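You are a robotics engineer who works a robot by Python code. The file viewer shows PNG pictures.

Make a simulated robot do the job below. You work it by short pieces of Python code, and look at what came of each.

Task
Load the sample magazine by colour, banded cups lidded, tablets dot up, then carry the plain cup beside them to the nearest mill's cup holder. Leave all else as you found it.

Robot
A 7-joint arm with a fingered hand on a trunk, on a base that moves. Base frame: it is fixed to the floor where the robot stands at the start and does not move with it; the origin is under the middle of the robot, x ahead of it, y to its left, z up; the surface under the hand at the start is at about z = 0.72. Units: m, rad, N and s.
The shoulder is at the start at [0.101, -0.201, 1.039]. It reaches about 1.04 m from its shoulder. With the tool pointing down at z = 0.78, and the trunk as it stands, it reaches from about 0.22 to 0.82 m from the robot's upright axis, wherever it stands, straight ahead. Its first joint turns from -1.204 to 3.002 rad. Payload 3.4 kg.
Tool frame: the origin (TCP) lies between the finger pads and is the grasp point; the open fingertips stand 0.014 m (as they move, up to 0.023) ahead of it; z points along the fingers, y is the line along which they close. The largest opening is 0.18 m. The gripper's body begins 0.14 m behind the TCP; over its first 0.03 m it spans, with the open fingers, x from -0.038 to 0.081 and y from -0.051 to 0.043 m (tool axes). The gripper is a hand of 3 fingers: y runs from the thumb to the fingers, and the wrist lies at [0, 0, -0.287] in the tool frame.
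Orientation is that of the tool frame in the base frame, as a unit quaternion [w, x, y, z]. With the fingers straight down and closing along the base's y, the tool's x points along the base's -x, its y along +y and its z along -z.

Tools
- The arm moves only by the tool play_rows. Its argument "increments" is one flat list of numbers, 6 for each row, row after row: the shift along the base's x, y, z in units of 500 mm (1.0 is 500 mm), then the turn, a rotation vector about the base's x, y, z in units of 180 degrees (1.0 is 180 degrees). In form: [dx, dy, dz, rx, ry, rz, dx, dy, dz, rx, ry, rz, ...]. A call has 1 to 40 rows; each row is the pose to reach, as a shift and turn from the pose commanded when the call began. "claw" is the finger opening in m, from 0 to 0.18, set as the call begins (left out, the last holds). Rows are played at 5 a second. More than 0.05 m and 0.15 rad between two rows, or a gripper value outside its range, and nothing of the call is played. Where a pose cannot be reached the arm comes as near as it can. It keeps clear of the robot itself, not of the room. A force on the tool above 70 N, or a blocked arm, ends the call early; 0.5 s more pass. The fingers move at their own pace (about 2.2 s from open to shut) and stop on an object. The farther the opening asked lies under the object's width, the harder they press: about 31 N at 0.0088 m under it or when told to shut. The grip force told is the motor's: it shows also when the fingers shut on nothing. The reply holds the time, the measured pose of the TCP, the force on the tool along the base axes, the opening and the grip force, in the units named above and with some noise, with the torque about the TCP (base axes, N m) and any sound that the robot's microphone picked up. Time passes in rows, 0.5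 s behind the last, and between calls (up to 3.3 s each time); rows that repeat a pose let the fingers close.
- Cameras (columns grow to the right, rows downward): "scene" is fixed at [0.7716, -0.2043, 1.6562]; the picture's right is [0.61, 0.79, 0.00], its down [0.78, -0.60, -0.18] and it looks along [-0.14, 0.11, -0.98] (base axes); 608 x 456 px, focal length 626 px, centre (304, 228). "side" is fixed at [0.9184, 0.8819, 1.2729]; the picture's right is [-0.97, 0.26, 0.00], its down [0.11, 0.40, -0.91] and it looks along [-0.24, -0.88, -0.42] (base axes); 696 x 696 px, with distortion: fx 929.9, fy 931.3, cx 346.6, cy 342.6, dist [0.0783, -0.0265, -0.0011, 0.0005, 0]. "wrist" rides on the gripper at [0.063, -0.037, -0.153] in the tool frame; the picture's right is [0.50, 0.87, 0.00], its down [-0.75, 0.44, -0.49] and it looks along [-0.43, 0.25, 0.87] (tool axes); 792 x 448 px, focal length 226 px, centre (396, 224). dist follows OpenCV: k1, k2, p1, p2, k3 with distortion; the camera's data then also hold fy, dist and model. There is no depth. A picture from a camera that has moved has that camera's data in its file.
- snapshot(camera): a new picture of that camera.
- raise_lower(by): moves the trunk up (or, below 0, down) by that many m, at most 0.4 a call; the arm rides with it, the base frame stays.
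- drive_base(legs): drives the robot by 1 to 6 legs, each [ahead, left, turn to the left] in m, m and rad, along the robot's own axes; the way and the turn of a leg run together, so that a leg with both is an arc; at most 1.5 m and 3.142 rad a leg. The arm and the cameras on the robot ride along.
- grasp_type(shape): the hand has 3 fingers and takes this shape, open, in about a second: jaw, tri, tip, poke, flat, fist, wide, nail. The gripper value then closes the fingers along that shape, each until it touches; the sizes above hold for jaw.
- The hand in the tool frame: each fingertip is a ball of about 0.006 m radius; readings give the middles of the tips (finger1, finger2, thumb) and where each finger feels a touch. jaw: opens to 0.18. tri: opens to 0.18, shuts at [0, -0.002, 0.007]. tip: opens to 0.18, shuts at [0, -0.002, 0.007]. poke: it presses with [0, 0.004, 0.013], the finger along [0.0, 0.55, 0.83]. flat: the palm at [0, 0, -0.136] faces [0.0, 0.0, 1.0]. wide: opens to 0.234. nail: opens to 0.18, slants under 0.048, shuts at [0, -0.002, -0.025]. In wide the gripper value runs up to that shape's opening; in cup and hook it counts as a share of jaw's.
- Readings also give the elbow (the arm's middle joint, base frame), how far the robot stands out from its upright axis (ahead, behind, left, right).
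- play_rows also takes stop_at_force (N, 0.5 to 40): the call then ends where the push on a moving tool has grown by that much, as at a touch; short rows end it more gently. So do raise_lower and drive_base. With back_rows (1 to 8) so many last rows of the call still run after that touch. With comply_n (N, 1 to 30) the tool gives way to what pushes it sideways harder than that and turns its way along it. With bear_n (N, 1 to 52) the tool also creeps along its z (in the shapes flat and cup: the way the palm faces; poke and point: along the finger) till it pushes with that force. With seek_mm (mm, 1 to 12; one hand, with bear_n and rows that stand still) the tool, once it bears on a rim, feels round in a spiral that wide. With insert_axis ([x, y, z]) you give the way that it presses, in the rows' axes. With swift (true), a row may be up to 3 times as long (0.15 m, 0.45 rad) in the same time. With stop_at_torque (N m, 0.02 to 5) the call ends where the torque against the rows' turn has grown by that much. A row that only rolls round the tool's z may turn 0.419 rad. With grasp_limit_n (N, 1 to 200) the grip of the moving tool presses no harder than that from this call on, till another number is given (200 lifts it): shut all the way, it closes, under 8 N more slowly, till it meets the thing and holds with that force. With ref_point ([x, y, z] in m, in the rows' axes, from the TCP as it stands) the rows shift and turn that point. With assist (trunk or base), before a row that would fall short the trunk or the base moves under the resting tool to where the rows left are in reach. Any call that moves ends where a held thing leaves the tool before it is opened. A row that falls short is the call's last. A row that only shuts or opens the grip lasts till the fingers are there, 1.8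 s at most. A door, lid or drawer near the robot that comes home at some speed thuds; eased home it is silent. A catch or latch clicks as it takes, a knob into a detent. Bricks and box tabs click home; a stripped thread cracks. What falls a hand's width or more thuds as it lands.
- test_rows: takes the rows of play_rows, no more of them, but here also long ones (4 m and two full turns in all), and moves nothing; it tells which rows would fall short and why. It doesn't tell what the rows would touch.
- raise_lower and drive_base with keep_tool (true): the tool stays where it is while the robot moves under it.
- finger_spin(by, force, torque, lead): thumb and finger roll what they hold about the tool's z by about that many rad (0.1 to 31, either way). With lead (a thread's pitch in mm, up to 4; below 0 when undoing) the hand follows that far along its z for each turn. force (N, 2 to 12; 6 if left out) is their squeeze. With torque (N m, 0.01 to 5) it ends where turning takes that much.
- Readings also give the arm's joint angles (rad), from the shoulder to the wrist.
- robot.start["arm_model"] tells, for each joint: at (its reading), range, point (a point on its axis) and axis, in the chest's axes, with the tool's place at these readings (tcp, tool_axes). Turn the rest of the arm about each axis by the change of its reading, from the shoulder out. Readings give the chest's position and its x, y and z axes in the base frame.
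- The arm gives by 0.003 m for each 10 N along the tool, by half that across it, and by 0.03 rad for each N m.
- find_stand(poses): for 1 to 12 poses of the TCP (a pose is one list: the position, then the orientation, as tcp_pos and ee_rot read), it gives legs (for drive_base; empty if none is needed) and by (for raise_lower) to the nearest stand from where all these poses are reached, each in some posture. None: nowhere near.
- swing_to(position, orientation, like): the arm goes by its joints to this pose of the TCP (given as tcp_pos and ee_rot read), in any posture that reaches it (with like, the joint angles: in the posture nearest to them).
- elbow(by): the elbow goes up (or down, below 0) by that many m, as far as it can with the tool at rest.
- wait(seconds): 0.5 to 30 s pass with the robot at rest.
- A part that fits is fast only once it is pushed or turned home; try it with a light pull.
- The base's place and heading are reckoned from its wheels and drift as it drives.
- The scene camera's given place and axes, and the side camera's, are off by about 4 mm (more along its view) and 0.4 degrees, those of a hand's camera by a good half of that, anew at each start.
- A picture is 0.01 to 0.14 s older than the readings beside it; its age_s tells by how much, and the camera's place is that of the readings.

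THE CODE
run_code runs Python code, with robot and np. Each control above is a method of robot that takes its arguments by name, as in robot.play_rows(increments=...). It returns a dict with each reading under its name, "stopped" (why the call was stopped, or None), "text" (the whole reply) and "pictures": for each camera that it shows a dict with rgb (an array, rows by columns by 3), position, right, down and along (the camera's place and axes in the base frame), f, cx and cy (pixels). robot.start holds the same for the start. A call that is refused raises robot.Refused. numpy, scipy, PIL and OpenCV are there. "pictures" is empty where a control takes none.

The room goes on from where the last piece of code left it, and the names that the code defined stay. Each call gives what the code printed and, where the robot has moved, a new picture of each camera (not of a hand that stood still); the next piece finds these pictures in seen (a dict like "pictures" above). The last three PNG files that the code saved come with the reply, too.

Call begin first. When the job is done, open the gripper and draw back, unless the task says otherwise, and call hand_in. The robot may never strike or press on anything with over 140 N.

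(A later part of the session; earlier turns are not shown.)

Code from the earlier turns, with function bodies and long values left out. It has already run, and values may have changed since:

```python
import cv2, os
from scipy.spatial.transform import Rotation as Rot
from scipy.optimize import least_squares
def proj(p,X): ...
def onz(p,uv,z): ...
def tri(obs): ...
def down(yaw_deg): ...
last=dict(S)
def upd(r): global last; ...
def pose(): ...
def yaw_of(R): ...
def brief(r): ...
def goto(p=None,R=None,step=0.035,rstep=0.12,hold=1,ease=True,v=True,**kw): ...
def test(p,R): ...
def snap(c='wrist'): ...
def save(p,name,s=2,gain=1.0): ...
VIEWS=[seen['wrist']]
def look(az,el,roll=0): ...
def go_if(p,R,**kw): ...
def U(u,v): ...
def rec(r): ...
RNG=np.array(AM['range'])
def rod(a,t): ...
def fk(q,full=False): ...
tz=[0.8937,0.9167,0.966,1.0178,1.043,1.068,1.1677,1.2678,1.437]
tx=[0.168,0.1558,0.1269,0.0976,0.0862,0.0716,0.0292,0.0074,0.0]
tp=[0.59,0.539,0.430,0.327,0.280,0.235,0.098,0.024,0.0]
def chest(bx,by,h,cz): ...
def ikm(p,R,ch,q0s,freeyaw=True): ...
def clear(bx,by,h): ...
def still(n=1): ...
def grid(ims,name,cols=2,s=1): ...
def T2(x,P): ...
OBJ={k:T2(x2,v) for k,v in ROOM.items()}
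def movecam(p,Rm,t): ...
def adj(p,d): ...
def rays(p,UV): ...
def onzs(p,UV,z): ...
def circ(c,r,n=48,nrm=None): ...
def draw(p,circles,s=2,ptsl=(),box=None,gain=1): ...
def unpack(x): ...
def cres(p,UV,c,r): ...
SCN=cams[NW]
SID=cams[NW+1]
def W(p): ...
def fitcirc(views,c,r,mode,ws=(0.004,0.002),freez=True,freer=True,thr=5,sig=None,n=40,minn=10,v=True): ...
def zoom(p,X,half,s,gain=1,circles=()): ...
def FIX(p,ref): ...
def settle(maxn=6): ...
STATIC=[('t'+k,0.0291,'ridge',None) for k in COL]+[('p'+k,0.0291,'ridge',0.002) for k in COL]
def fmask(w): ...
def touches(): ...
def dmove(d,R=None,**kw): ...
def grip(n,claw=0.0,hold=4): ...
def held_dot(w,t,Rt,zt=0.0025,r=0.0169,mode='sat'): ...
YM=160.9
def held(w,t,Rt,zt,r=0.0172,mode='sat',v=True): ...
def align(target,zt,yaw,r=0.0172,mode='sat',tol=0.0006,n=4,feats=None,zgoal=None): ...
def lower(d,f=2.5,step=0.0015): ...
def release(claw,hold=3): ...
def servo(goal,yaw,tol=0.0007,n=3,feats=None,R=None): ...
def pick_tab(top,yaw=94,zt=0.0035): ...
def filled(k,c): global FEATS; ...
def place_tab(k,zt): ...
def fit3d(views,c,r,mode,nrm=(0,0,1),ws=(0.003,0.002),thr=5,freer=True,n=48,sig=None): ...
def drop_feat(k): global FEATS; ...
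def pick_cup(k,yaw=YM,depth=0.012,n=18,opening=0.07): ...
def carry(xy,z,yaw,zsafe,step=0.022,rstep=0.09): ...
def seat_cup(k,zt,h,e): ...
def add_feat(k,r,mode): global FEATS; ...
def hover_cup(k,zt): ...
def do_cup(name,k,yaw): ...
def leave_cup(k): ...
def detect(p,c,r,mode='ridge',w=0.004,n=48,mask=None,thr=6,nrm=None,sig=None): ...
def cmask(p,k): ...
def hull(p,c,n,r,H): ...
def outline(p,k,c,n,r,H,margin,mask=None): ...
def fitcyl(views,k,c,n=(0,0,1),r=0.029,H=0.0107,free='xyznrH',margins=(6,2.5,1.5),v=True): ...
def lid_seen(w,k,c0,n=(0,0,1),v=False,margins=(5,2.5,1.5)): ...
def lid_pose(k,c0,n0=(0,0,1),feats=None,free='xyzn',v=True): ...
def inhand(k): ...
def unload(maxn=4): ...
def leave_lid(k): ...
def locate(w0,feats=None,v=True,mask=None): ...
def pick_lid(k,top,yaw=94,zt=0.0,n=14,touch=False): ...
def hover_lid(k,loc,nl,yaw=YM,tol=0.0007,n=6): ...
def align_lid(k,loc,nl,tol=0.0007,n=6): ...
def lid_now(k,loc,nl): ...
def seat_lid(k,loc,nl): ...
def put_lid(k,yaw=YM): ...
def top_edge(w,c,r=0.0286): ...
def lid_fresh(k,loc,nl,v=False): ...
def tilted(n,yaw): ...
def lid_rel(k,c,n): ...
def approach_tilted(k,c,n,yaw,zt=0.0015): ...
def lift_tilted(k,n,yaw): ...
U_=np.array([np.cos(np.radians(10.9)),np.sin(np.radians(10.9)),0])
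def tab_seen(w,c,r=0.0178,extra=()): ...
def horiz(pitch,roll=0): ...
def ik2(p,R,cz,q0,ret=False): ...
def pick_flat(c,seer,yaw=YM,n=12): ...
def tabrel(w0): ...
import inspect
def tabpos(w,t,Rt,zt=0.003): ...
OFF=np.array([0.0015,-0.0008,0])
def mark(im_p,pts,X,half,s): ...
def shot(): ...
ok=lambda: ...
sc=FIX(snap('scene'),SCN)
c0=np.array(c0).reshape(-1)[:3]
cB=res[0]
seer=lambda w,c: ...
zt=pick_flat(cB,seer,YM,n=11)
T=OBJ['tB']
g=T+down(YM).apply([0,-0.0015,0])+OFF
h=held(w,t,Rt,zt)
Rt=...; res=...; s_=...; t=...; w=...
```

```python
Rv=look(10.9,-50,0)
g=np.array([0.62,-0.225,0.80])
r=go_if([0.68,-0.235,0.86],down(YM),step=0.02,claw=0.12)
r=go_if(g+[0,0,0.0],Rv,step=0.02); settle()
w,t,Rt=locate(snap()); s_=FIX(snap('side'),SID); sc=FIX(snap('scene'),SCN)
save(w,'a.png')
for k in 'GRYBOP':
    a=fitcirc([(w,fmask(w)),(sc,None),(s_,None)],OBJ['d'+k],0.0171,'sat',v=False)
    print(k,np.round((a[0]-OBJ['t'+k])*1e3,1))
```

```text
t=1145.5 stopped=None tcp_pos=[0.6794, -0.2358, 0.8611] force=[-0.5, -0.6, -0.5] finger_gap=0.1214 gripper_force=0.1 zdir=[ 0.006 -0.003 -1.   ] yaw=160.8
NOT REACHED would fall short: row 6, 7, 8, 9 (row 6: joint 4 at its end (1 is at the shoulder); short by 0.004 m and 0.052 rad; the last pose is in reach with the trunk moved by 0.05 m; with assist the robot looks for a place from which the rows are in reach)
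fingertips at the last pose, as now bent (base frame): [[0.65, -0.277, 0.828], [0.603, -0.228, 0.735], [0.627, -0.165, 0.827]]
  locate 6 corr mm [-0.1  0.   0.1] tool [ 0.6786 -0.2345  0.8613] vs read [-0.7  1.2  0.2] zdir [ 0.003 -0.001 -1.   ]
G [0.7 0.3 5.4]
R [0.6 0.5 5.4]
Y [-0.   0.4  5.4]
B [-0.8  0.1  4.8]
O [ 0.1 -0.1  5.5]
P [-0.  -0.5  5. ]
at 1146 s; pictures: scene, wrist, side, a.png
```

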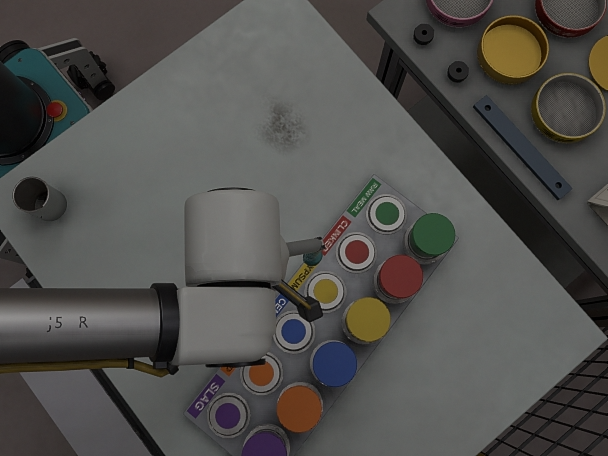

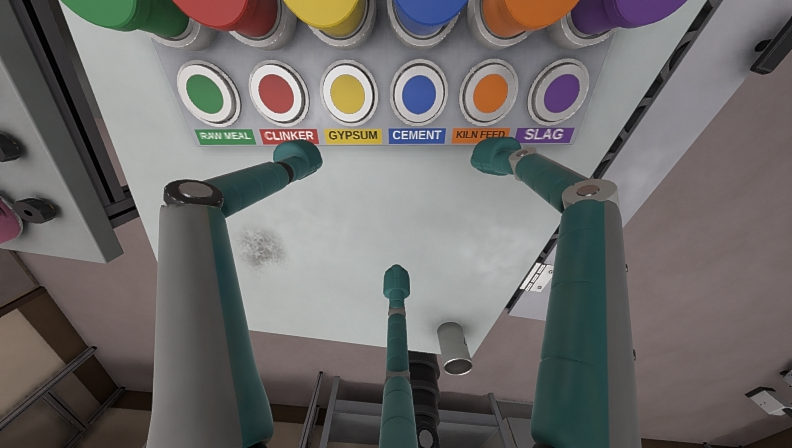

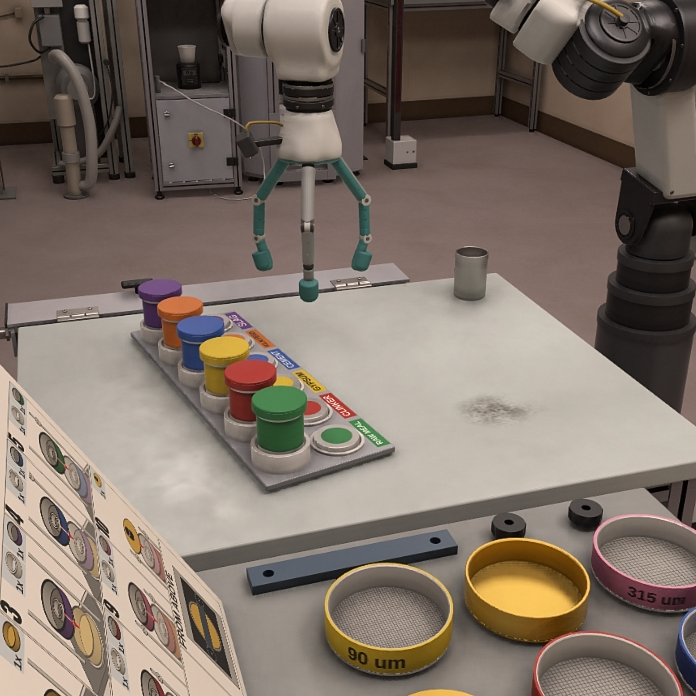

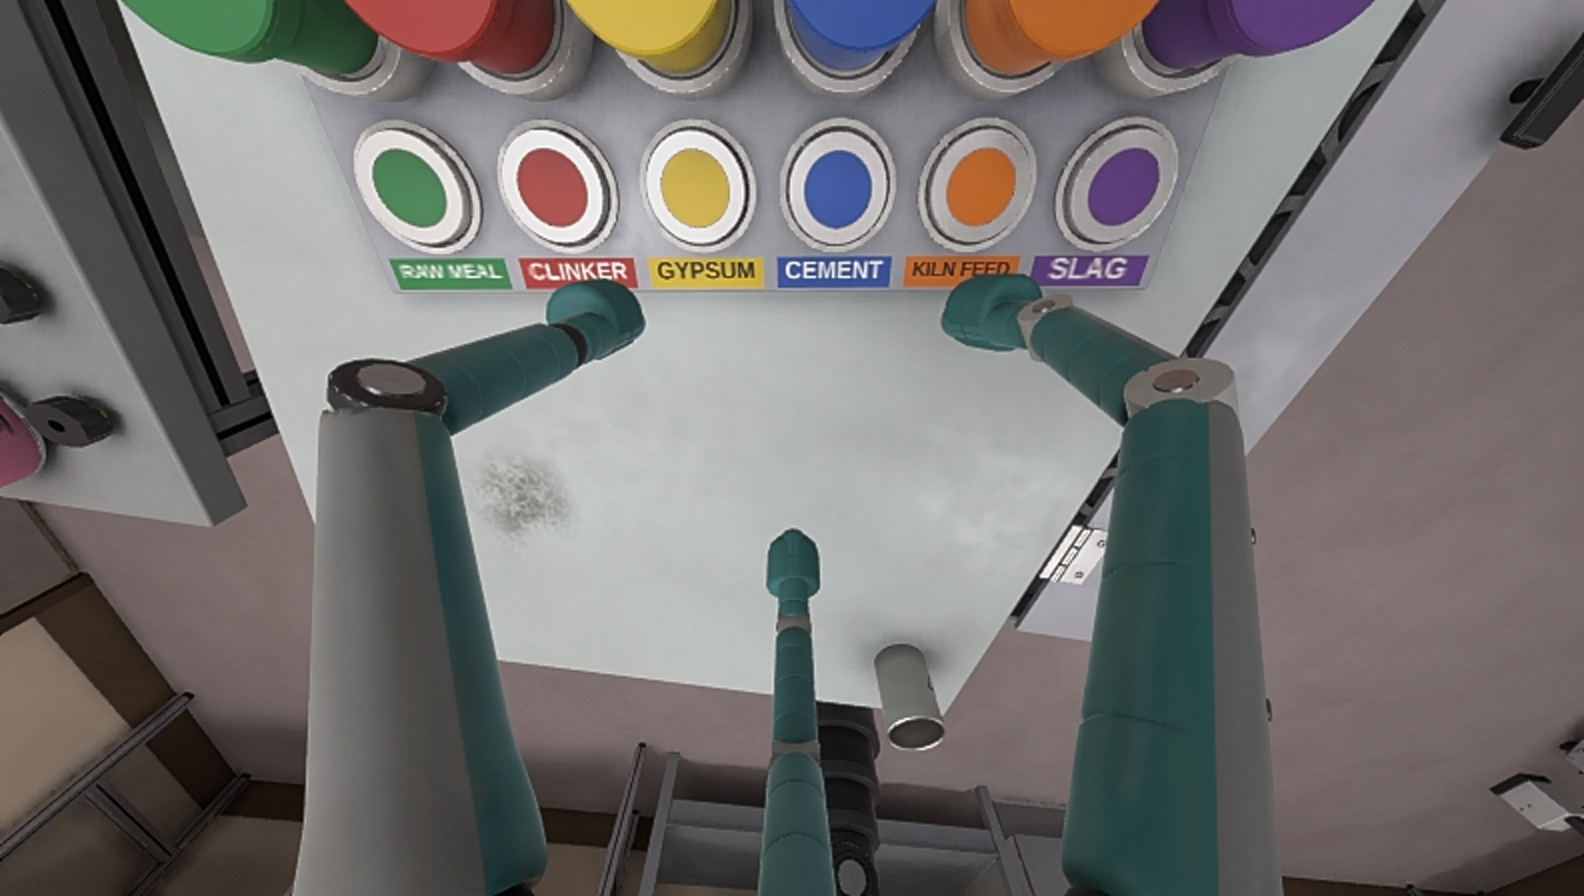

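```python
print(len(VIEWS))
for i in (3,-1): print(np.round(VIEWS[i]['position'],3),np.round(VIEWS[i]['along'],3))
save(VIEWS[3],'a.png'); save(VIEWS[-1],'b.png')
```

```text
6
[ 0.567 -0.766  1.202] [ 0.739 -0.196 -0.644]
[ 0.002 -0.772  0.666] [ 0.488  0.592 -0.641]
at 1146 s; pictures: a.png, b.png
```

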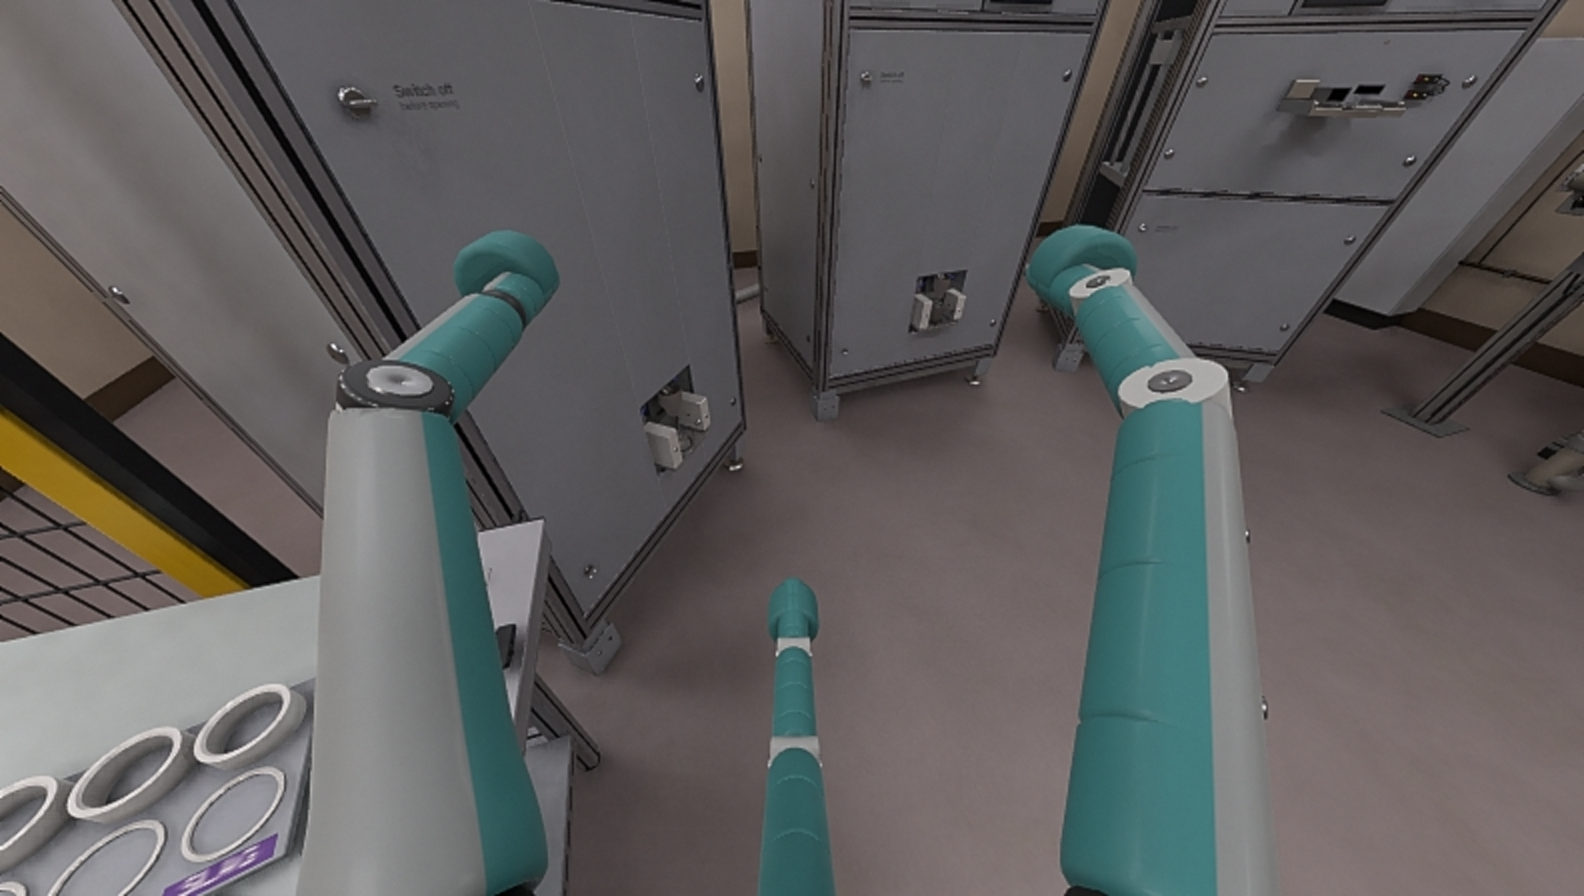

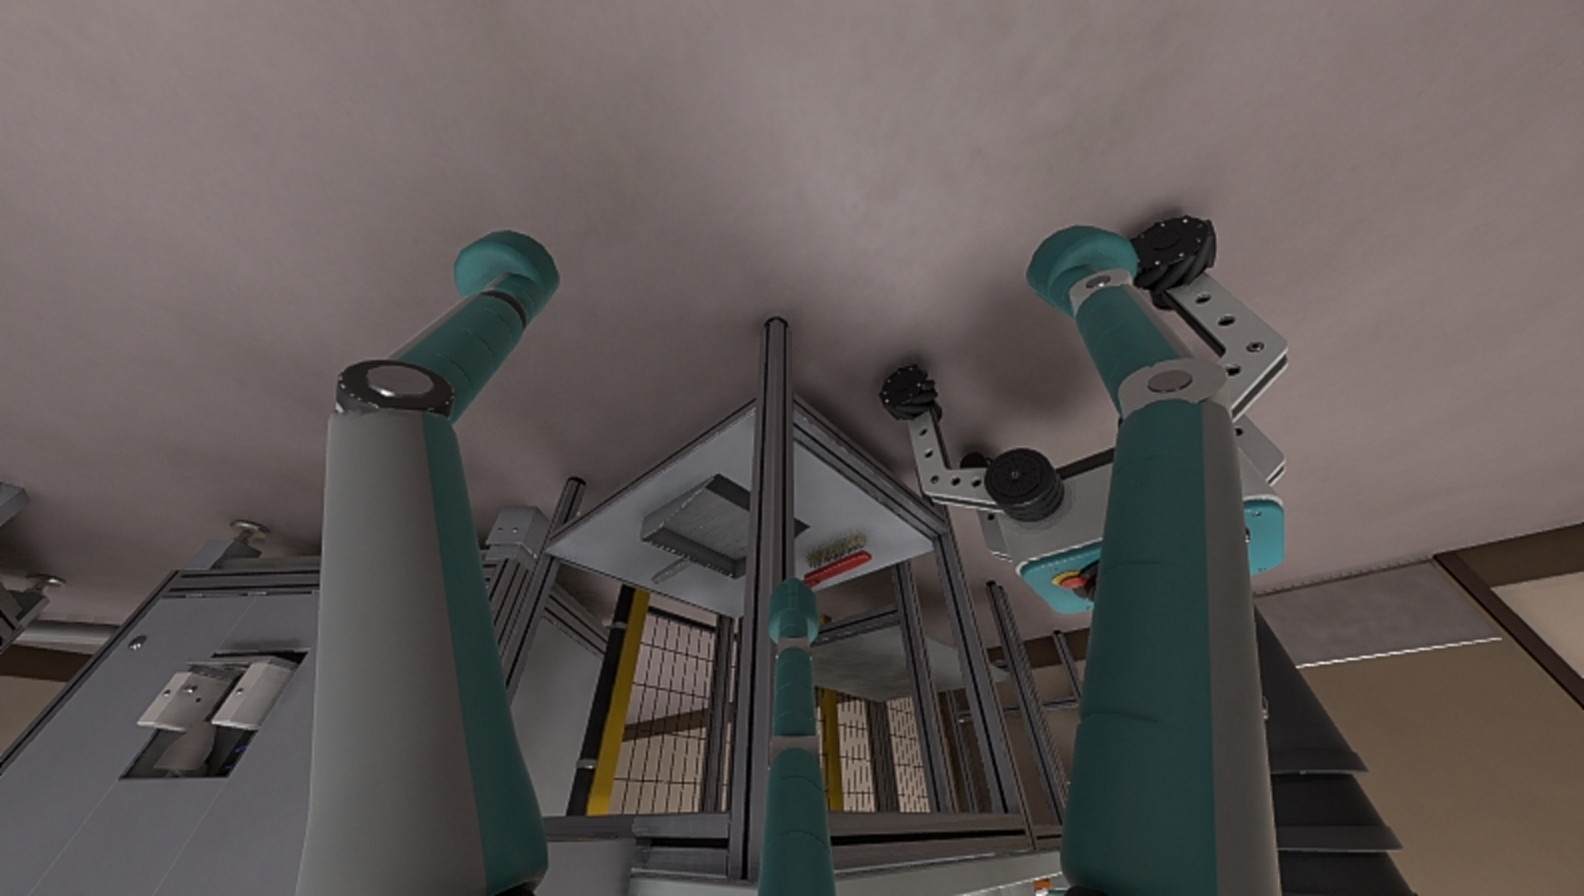

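```python
s_=FIX(snap('side'),SID)
for uv in [(160,197),(240,190),(275,182),(362,172),(400,166),(535,131),(75,197)]:
    print(uv,np.round(onz(s_,uv,0.0),2))
r=upd(robot.raise_lower(by=0.18)); brief(r); print(r['stands out'],r['chest position'])
p,R=pose()
r=go_if([0.50,-0.20,1.05],down(YM),step=0.03,claw=0.06); print(last['stands out'],last['joint angles'],last['elbow'])
print(RNG)
```

```text
(160, 197) [ 0.43 -3.66  0.  ]
(240, 190) [ 0.03 -3.66  0.  ]
(275, 182) [-0.17 -3.75  0.  ]
(362, 172) [-0.66 -3.79  0.  ]
(400, 166) [-0.9  -3.84  0.  ]
(535, 131) [-2.02 -4.36  0.  ]
(75, 197) [ 0.82 -3.79  0.  ]
t=1148.7 stopped=None tcp_pos=[0.6783, -0.2362, 1.0405] force=[0.1, -0.3, -0.1] finger_gap=0.1214 gripper_force=0.1 zdir=[ 0.007  0.005 -1.   ] yaw=160.9
[0.287, 0.291, 0.266, 0.771] [0.0249, -0.4107, 1.273]
t=1151.3 stopped=None tcp_pos=[0.5018, -0.1986, 1.0495] force=[-0.7, 0.1, -0.7] finger_gap=0.06 gripper_force=0.1 zdir=[ 0.  0. -1.] yaw=160.9
[0.297, 0.291, 0.266, 0.601] [0.599, 2.377, -0.97, 2.197, -1.114, 1.058, 0.25] [0.5022, -0.5183, 1.5027]
[[-1.1519  2.9671]
 [-0.4014  2.5656]
 [-2.5656  2.5656]
 [ 0.0349  2.5133]
 [-2.8623  2.8623]
 [-2.0071  2.0071]
 [-3.002   3.002 ]]
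at 1151 s; pictures: scene, wrist, side
```

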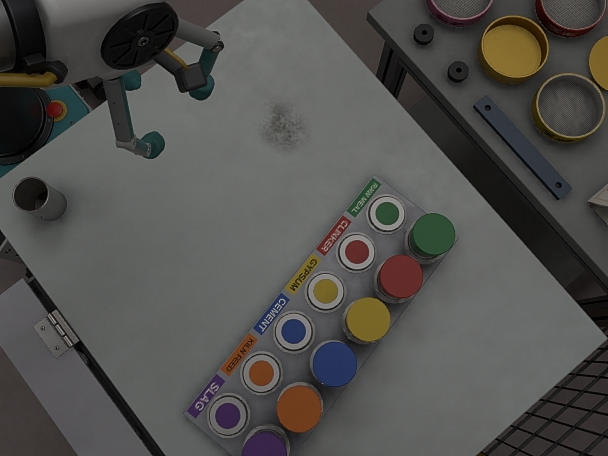

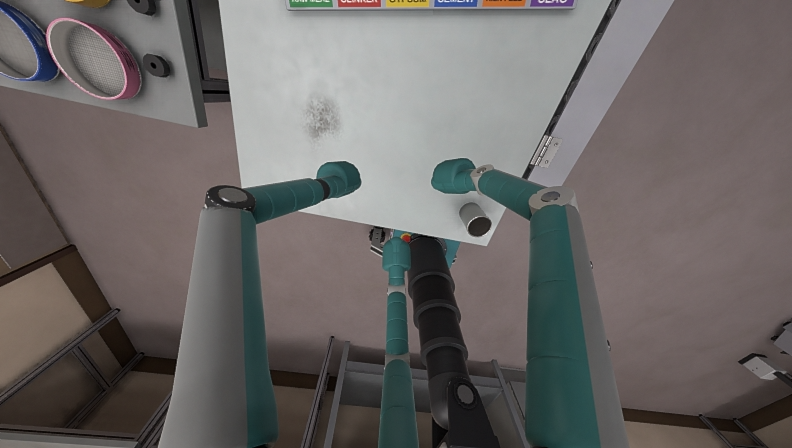

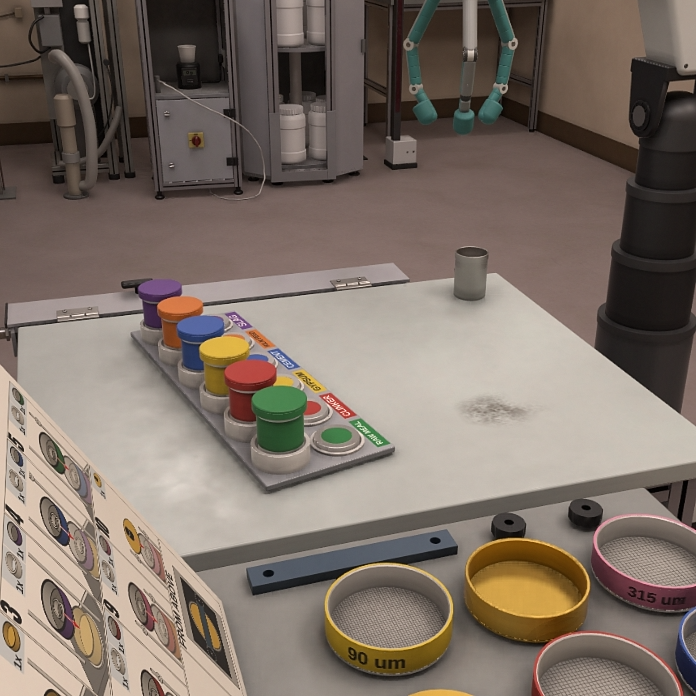

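```python
PLAIN0=OBJ['plain'].copy()
r=upd(robot.drive_base(legs=[[0,0.16,0],[-0.95,0,0]])); brief(r); print(r['robot x, y, heading'],r['stands out'])
def base(): return np.array(last['robot x, y, heading'])
def b2w(v):
    x,y,h=base(); return np.array([x,y,0])+Rot.from_euler('z',h).apply(v)
def hd(): return np.degrees(base()[2])
if r['stopped'] is None:
    Rv=look(hd()-55,-40,0); g=b2w([0.45,-0.5,0.95])
    r=go_if(g,Rv,step=0.03,claw=0.18); print(last['joint angles'],last['stands out'])
    settle(); w=W(snap()); save(w,'a.png'); MV=[w]
```

```text
t=1158.1 stopped=None tcp_pos=[0.35, -1.1231, 1.0473] force=[0.3, 0.5, 0.2] finger_gap=0.06 gripper_force=0.1 zdir=[-0.011 -0.004 -1.   ] yaw=160.4
[-0.1424, -1.3393, 1.563] [0.298, 0.293, 0.27, 0.613]
NOT REACHED would fall short: row 11 (row 11: joint 1, 2 at its end (1 is at the shoulder); short by 0.023 m and 0.14 rad; another posture of the arm reaches the last pose; with assist the robot looks for a place from which the rows are in reach)
fingertips at the last pose, as now bent (base frame): [[0.381, -0.914, 0.968], [0.356, -0.894, 0.916], [0.346, -0.863, 0.969]]
[0.593, 2.379, -0.953, 2.21, -1.112, 1.061, 0.265] [0.298, 0.293, 0.27, 0.613]
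at 1161 s; pictures: scene, wrist, side, a.png
```

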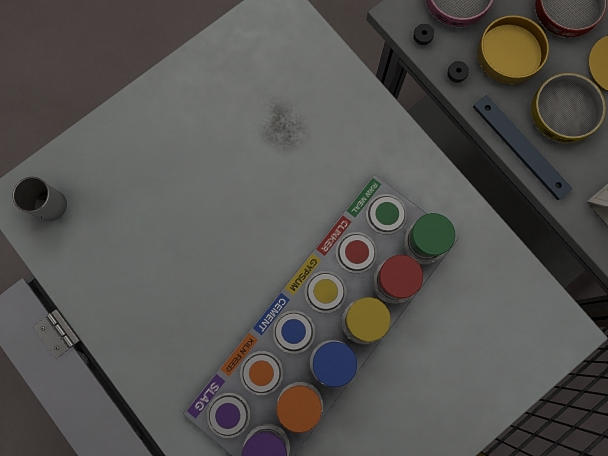

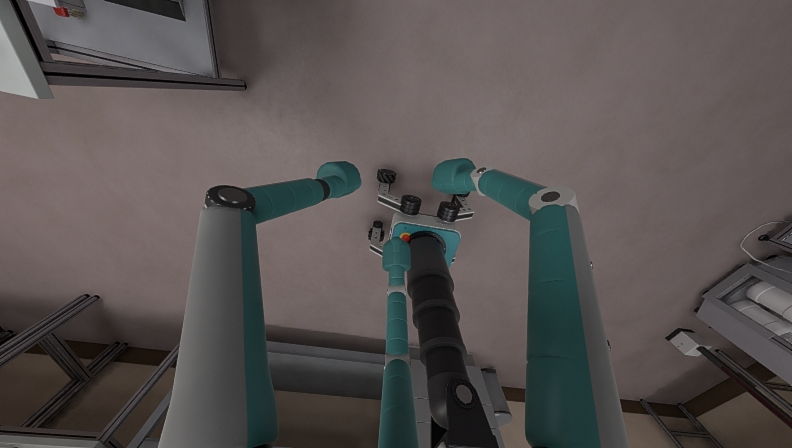

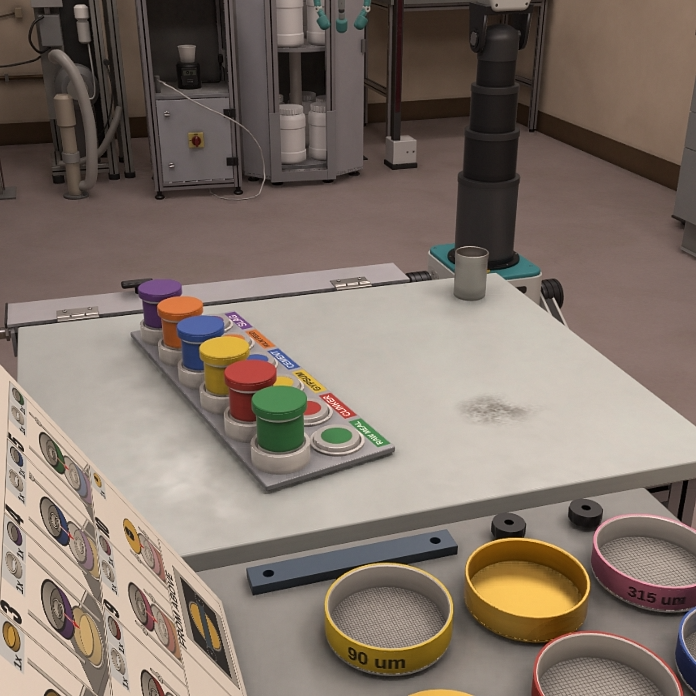

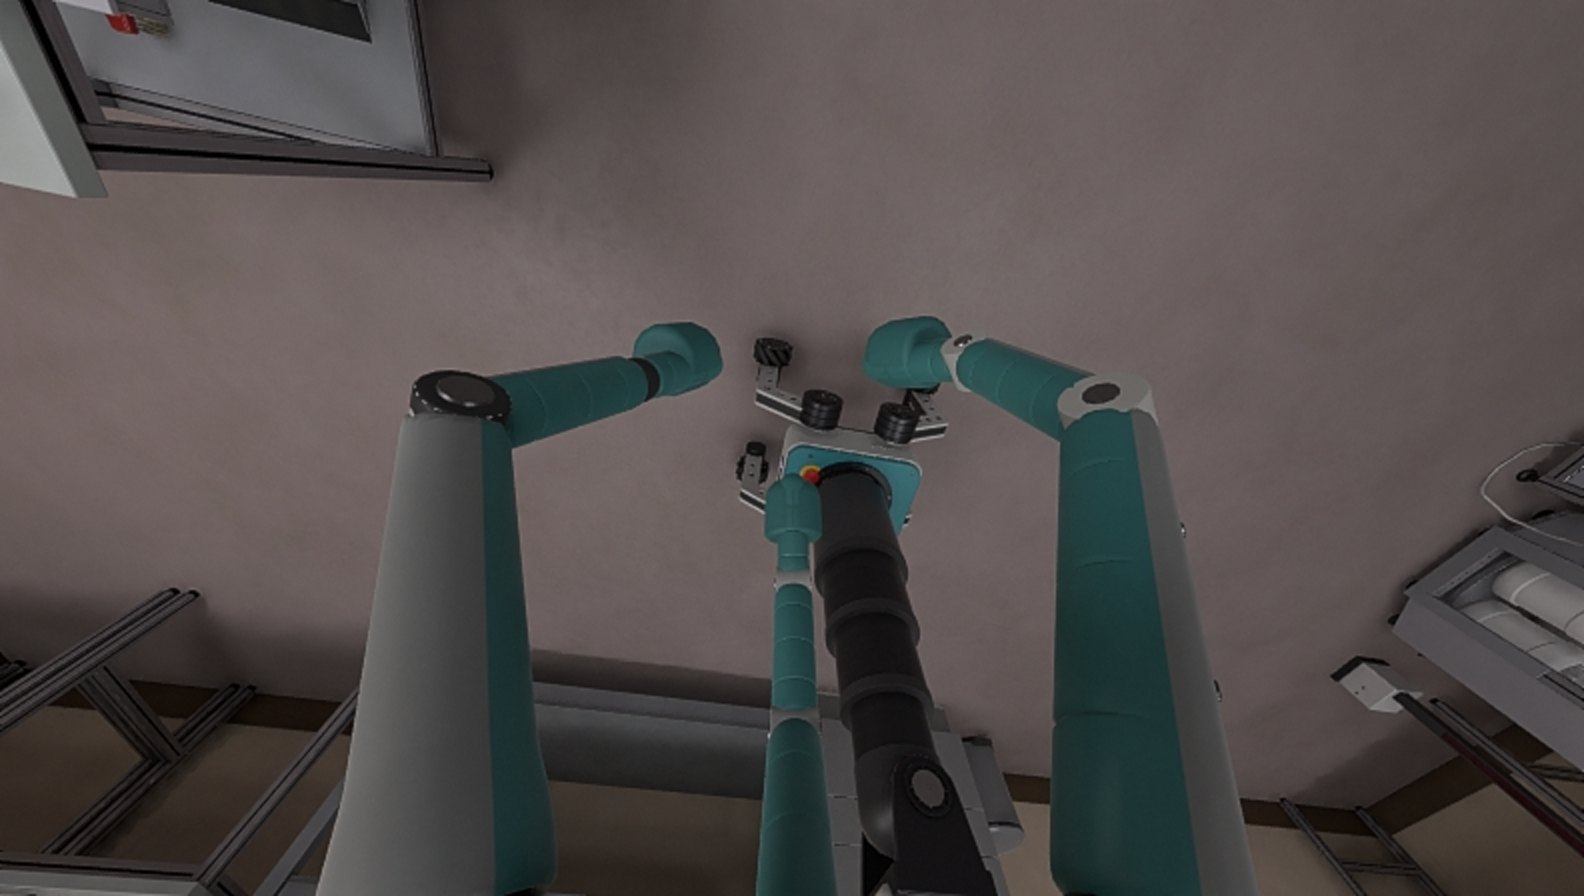

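```python
r=upd(robot.drive_base(legs=[[0,0,-1.563+0.35]])); brief(r); print(r['robot x, y, heading'],r['stands out'])
def ikr(p,R,cz,q0):
    c,CR=chest(0,0,0,cz); pl=CR.T@(np.array(p)-c); Rl=CR.T@R.as_matrix()
    def f(q):
        pp,RR=fk(q); m=np.minimum(q-RNG[:,0],RNG[:,1]-q)
        return np.r_[(pp-pl)*1000,Rot.from_matrix(Rl@RR.T).as_rotvec()*300,np.exp(-m/0.25)]
    s=least_squares(f,np.clip(q0,RNG[:,0]+.01,RNG[:,1]-.01),bounds=(RNG[:,0],RNG[:,1])); q=s.x
    m=np.minimum(q-RNG[:,0],RNG[:,1]-q); e=np.linalg.norm(s.fun[:6])
    pp,RR,pts,axs=fk(q,True); P_=(CR@pts.T).T+c
    return (round(float(m.min()),2) if e<1 else -1),q,P_
def hz(az,pitch,roll=0):
    u=np.array([np.cos(np.radians(az)),np.sin(np.radians(az)),0]); a=np.radians(pitch)
    z=u*np.cos(a)-np.array([0,0,np.sin(a)]); y=u*np.sin(a)+np.array([0,0,np.cos(a)])
    return Rot.from_matrix(np.c_[np.cross(y,z),y,z])*Rot.from_euler('z',roll,degrees=True)
print(tz,tx,tp)
rng=np.random.default_rng(0)
def allik(p,R,cz,n=8):
    out=[]
    for i in range(n):
        m,q,P_=ikr(p,R,cz,rng.uniform(RNG[:,0],RNG[:,1])*0.7+0.3*RNG.mean(1))
        if m>0 and not any(np.abs(q-o[1]).max()<0.3 for o in out): out.append((m,q,P_))
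    return sorted(out,key=lambda o:-o[0])
for cz in (0.9,1.0):
  for x in (0.7,0.85):
    for o in allik([x,-0.2,0.42],hz(0,15,90),cz)[:3]: print(cz,x,o[0],np.round(o[1],2),'sh',np.round(o[2][1],2),'el',np.round(o[2][3],2))
```

```text
t=1164.8 stopped=None tcp_pos=[0.2395, -1.7101, 1.0491] force=[0.2, -1.2, 0.2] finger_gap=0.06 gripper_force=0.0 zdir=[-0.006  0.006 -1.   ] yaw=92.4
[-0.1416, -1.3382, 0.372] [0.298, 0.291, 0.265, 0.604]
[0.8937, 0.9167, 0.966, 1.0178, 1.043, 1.068, 1.1677, 1.2678, 1.437] [0.168, 0.1558, 0.1269, 0.0976, 0.0862, 0.0716, 0.0292, 0.0074, 0.0] [0.59, 0.539, 0.43, 0.327, 0.28, 0.235, 0.098, 0.024, 0.0]
0.9 0.7 0.52 [ 1.29  0.92 -1.89  1.82 -0.89 -1.25 -2.48] sh [ 0.18 -0.2   0.89] el [ 0.34 -0.49  0.69]
0.9 0.7 0.43 [ 0.19  0.03 -0.15  1.82 -0.83 -0.2   2.41] sh [ 0.18 -0.2   0.89] el [ 0.07 -0.21  0.52]
0.9 0.7 0.41 [ 0.71  0.88 -0.92  2.1   2.41  0.97 -0.01] sh [ 0.18 -0.2   0.89] el [ 0.23 -0.48  0.63]
0.9 0.85 0.59 [ 1.48  0.76 -1.88  1.49 -0.74 -1.   -2.41] sh [ 0.18 -0.2   0.89] el [ 0.41 -0.44  0.7 ]
0.9 0.85 0.46 [ 0.59  0.06 -0.19  1.49 -0.72 -0.26  2.39] sh [ 0.18 -0.2   0.89] el [ 0.21 -0.22  0.51]
0.9 0.85 0.35 [ 0.58 -0.05  0.18  1.49 -2.45  0.26 -2.34] sh [ 0.18 -0.2   0.89] el [ 0.21 -0.19  0.51]
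1.0 0.7 0.69 [ 0.92  0.72 -1.7   1.35 -1.02 -1.04 -2.31] sh [ 0.12 -0.2   1.  ] el [ 0.29 -0.43  0.73]
1.0 0.7 0.67 [ 0.41  0.59 -0.71  1.69  2.19  0.65  0.03] sh [ 0.12 -0.2   1.  ] el [ 0.16 -0.4   0.67]
1.0 0.7 0.65 [ 0.22  0.25 -0.22  1.35 -2.08 -0.22 -2.34] sh [ 0.12 -0.2   1.  ] el [ 0.1  -0.29  0.62]
1.0 0.85 0.75 [ 0.87  0.45 -1.12  0.86 -1.39 -0.56 -2.25] sh [ 0.12 -0.2   1.  ] el [ 0.31 -0.34  0.69]
1.0 0.85 0.24 [ 0.59 -0.16  0.09  1.08  0.06  0.    1.33] sh [ 0.12 -0.2   1.  ] el [ 0.24 -0.14  0.63]
at 1165 s; pictures: scene, wrist, side
```

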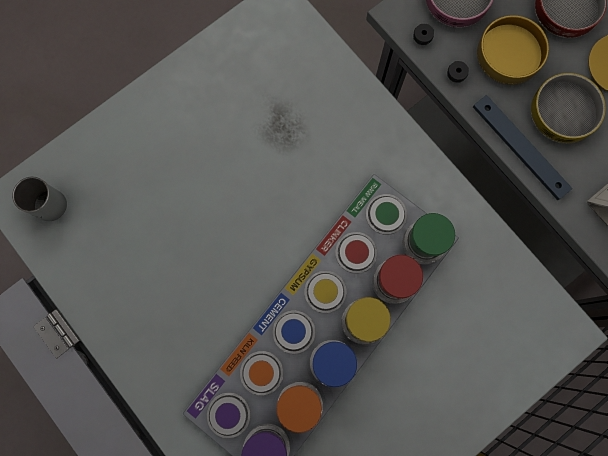

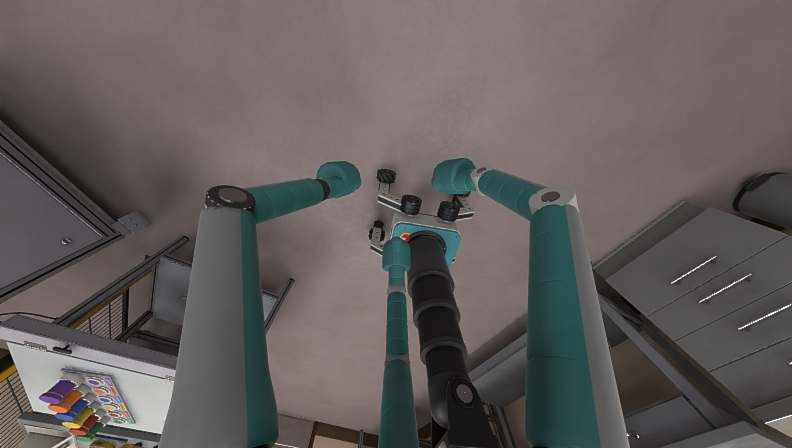

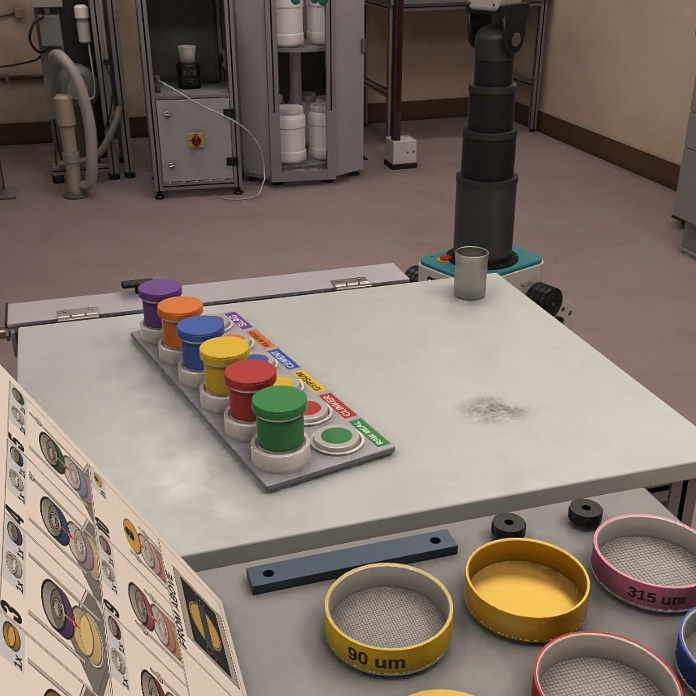

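```python
def quat(R): q=R.as_quat(); return [float(q[3]),float(q[0]),float(q[1]),float(q[2])]
def RB(): return Rot.from_euler('z',base()[2])
cz=last['chest position'][2]
sols=allik([0.68,-0.25,0.85],look(0,-25,0),cz,12)
for o in sols: print(o[0],np.round(o[1],2),'el',np.round(o[2][3],2))
```

```text
1.13 [ 0.36  0.73 -1.04  1.32 -1.53 -0.83 -1.7 ] el [ 0.14 -0.44  1.  ]
0.8 [ 0.17  0.64 -0.67  1.71  1.86  0.65  0.86] el [ 0.09 -0.42  0.97]
0.45 [-0.04  0.05 -0.    1.7   1.11  0.01  1.03] el [ 0.03 -0.22  0.89]
0.07 [ 1.33 -0.34  2.45  1.61  0.47 -1.67 -0.38] el [ 0.37 -0.09  1.16]
at 1165 s; pictures: none, as the robot has not moved
```

```python
def swing(p,R,like=None):
    kw={} if like is None else {'like':[float(x) for x in like]}
    r=upd(robot.swing_to(position=[float(x) for x in p],orientation=quat(R),**kw)); brief(r); print(r['joint angles'],r['stands out']); return r
r=swing(b2w([0.68,-0.25,0.85]),RB()*look(0,-25,0),sols[0][1])
r=release(0.18,4)
w=W(snap()); save(w,'a.png'); MV=[w]
```

```text
t=1169.8 stopped=None tcp_pos=[0.5838, -1.3234, 0.8485] force=[0.3, -0.2, 0.0] finger_gap=0.06 gripper_force=0.1 zdir=[0.93  0.359 0.072] yaw=104.1
[0.339, 0.731, -1.011, 1.342, -1.531, -0.831, -1.73] [0.699, 0.29, 0.265, 0.526]
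t=1171.9 stopped=None tcp_pos=[0.5838, -1.3235, 0.8485] force=[0.6, -0.4, 0.0] mean force=[-0.01, -0.22, 0.02] finger_gap=0.1801 gripper_force=0.0 zdir=[0.929 0.363 0.073] yaw=104.2
at 1172 s; pictures: scene, wrist, side, a.png
```

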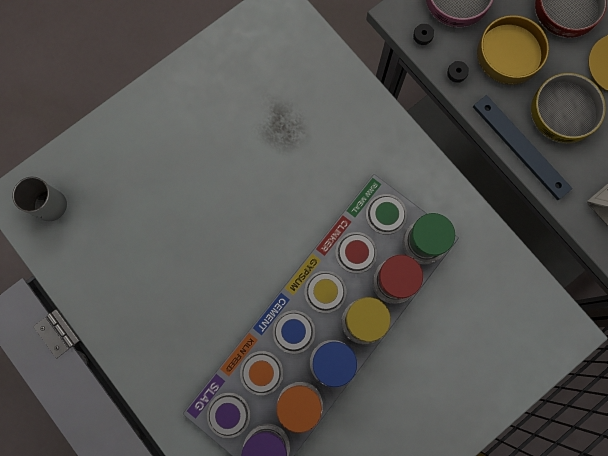

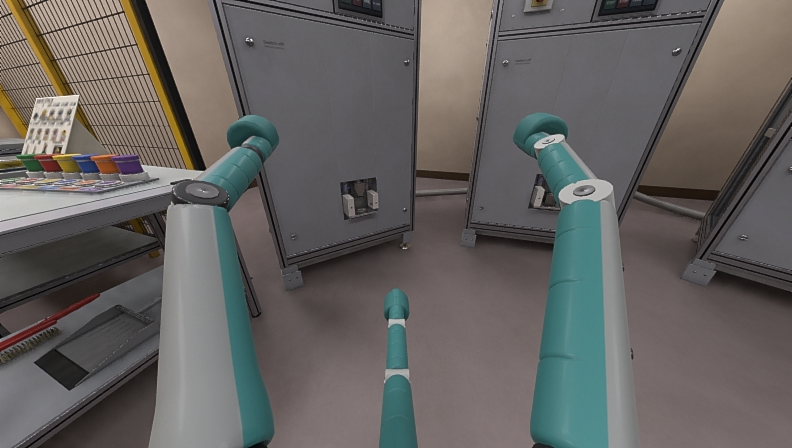

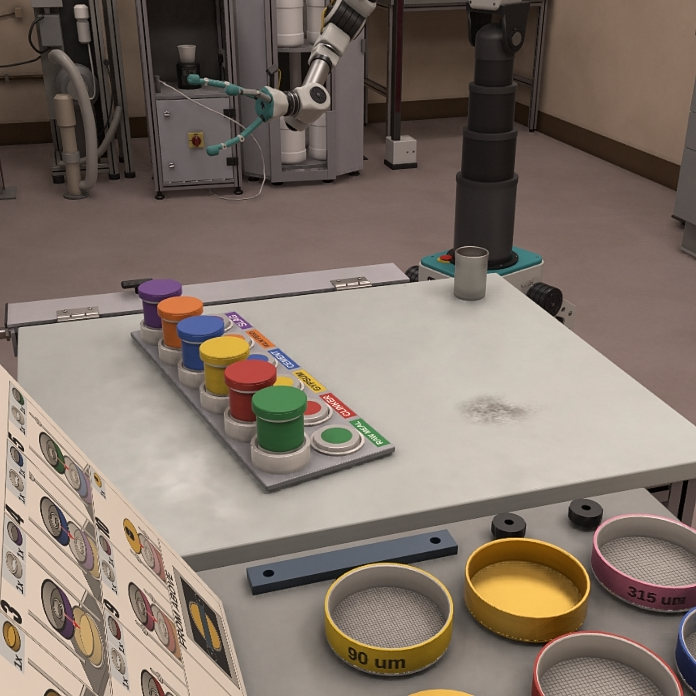

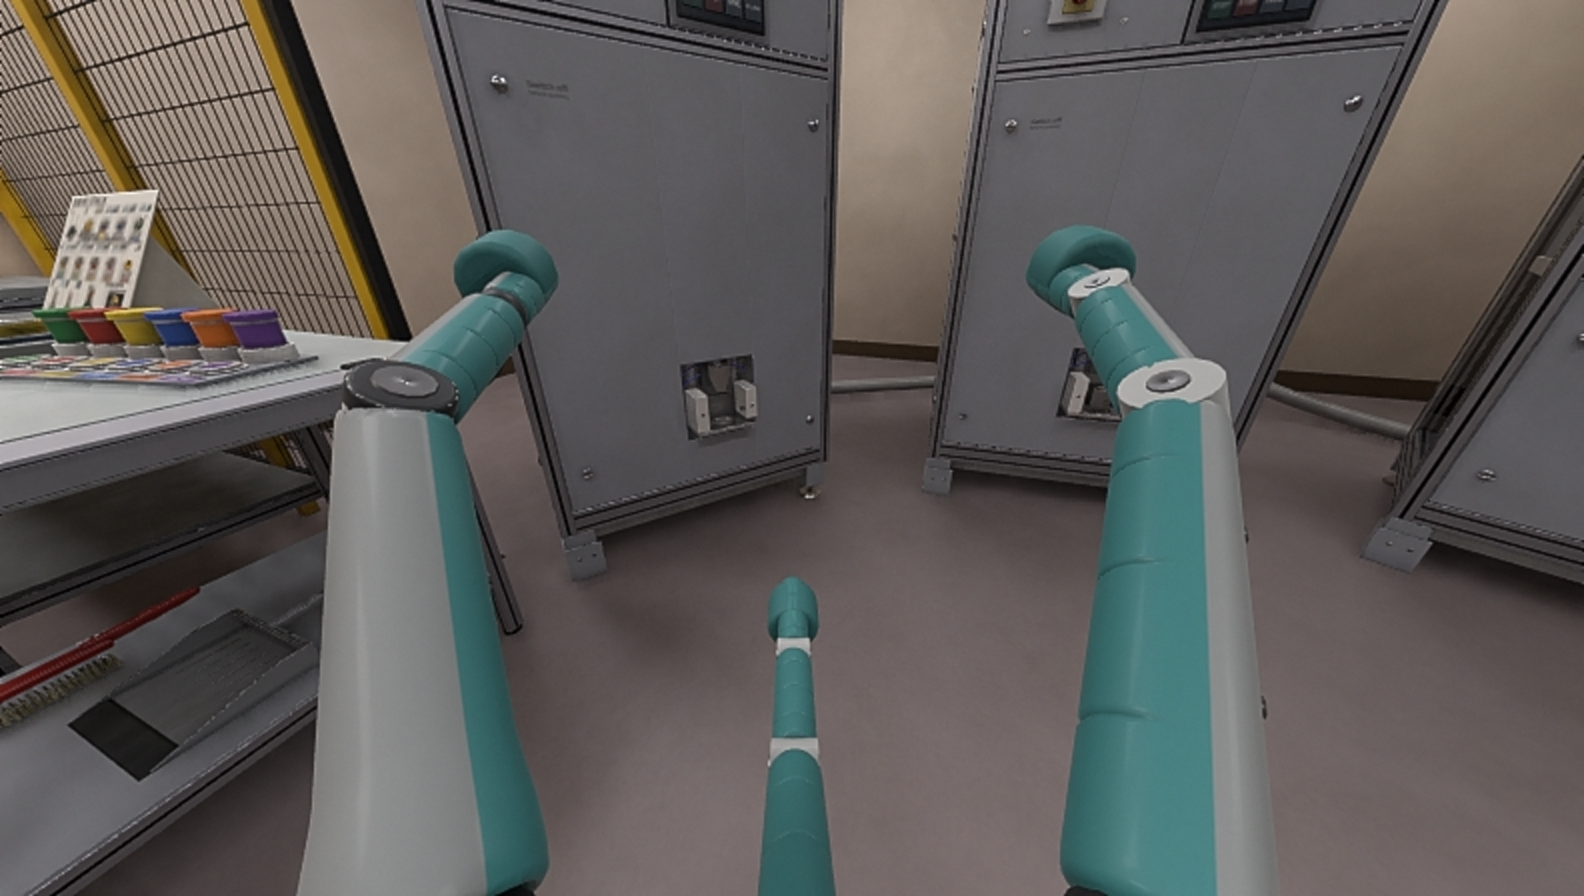

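```python
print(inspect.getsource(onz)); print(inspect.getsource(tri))
def ray(p,uv):
    X=np.array(onz(p,uv,p['position'][2]-1.0)).reshape(-1)[:3]-p['position']
    d=p['along']+p['right']*(uv[0]-p['cx'])/p['f']+p['down']*(uv[1]-p['cy'])/p['f']
    return d/np.linalg.norm(d)
def onplane(p,uv,P0,n):
    d=ray(p,uv); return p['position']+d*((np.array(P0)-p['position'])@n)/(d@n)
f1=np.array(onz(w,(287,290),0)); f1b=np.array(onz(w,(303,286),0)); f2=np.array(onz(w,(405,249),0)); print(f1,f1b,f2, onz(w,(256,316),0), onz(w,(468,246),0))
# bottom frame edge of the front (z~0.13)
for z in (0.10,0.12,0.14): print(z,onz(w,(284,269),z),onz(w,(413,230),z))
a=np.array(onz(w,(284,269),0.12)); b=np.array(onz(w,(413,230),0.12)); e=(b-a)/np.linalg.norm(b-a); n=np.array([e[1],-e[0],0]); print(e,n,np.degrees(np.arctan2(-n[1],-n[0])))
for uv in [(340,182),(376,177),(344,220),(378,214)]: print(uv,np.round(onplane(w,uv,a,n),3))
```

```text
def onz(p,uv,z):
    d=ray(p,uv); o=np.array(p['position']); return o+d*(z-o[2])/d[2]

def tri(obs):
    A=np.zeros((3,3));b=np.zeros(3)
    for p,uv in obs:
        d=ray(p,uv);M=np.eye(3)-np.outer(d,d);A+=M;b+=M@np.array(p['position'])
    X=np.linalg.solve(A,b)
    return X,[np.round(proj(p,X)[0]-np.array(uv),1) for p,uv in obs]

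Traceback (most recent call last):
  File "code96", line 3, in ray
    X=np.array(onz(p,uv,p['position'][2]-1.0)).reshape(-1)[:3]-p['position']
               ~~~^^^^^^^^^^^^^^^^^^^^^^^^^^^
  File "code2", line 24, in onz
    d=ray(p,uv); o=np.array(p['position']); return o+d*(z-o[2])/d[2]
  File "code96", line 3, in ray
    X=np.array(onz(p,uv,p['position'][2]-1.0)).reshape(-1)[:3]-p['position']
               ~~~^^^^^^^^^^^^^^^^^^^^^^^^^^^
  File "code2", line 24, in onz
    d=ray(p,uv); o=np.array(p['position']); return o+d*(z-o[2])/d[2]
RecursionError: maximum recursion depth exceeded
at 1172 s; pictures: none, as the robot has not moved
```

```python
def ray(p,uv):
    fx=p['f']; fy=p.get('fy',fx) or fx
    x,y=(uv[0]-p['cx'])/fx,(uv[1]-p['cy'])/fy
    if p.get('dist') is not None and np.any(p['dist']):
        x,y=cv2.undistortPoints(np.array([[[x,y]]],float),np.eye(3),np.array(p['dist'],float))[0,0]
    d=np.array(p['along'])+np.array(p['right'])*x+np.array(p['down'])*y
    return d/np.linalg.norm(d)
print(proj(w,onz(w,(100,300),0)),proj(s_,onz(s_,(100,300),0)))
f1=np.array(onz(w,(287,290),0)); f1b=np.array(onz(w,(303,286),0)); f2=np.array(onz(w,(405,249),0)); print(f1,f1b,f2, onz(w,(256,316),0), onz(w,(468,246),0))
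for z in (0.10,0.12,0.14): print(z,onz(w,(284,269),z),onz(w,(413,230),z))
a=np.array(onz(w,(284,269),0.12)); b=np.array(onz(w,(413,230),0.12)); e=(b-a)/np.linalg.norm(b-a); n=np.array([e[1],-e[0],0]); print(e,n,np.degrees(np.arctan2(-n[1],-n[0])))
for uv in [(340,182),(376,177),(344,220),(378,214)]: print(uv,np.round(onplane(w,uv,a,n),3))
```

```text
[[100.002  300.0099]] [[100.0671 300.0343]]
[ 1.1639 -0.4124  0.    ] [ 1.2245 -0.476   0.    ] [ 1.8323 -0.9125  0.    ] [ 0.9593 -0.4106  0.    ] [ 2.0436 -1.3571  0.    ]
0.1 [ 1.2177 -0.3641  0.1   ] [ 1.97   -0.9313  0.1   ]
0.12 [ 1.1984 -0.3892  0.12  ] [ 1.9321 -0.9424  0.12  ]
0.14 [ 1.179  -0.4143  0.14  ] [ 1.8941 -0.9535  0.14  ]
[ 0.7985 -0.602   0.    ] [-0.602  -0.7985  0.    ] 52.984436063029136
(340, 182) [ 1.509 -0.623  0.575]
(376, 177) [ 1.694 -0.763  0.572]
(344, 220) [ 1.507 -0.622  0.336]
(378, 214) [ 1.696 -0.764  0.322]
at 1172 s; pictures: none, as the robot has not moved
```

```python
def drive_to(x,y,h_deg=None,turn_first=True,**kw):
    bx_,by_,h=base(); legs=[]
    dh=0 if h_deg is None else (np.radians(h_deg)-h+np.pi)%(2*np.pi)-np.pi
    h2=h+dh if turn_first else h
    d=Rot.from_euler('z',-h2).apply([x-bx_,y-by_,0])
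    if turn_first and abs(dh)>0.004: legs.append([0,0,float(dh)])
    if np.linalg.norm(d)>0.004: legs.append([float(d[0]),float(d[1]),0])
    if not turn_first and abs(dh)>0.004: legs.append([0,0,float(dh)])
    r=upd(robot.drive_base(legs=legs,**kw)); brief(r); print(r['robot x, y, heading'],r['stands out']); return r
r=drive_to(0.80,-1.40,53)
w=W(snap()); save(w,'a.png'); MV.append(w)
```

```text
t=1179.1 stopped=None tcp_pos=[1.4057, -1.0385, 0.8489] force=[0.8, -1.2, 0.5] finger_gap=0.1801 gripper_force=0.1 zdir=[0.623 0.779 0.073] yaw=134.2
[0.7864, -1.4127, 0.897] [0.701, 0.282, 0.261, 0.527]
at 1179 s; pictures: scene, wrist, side, a.png
```

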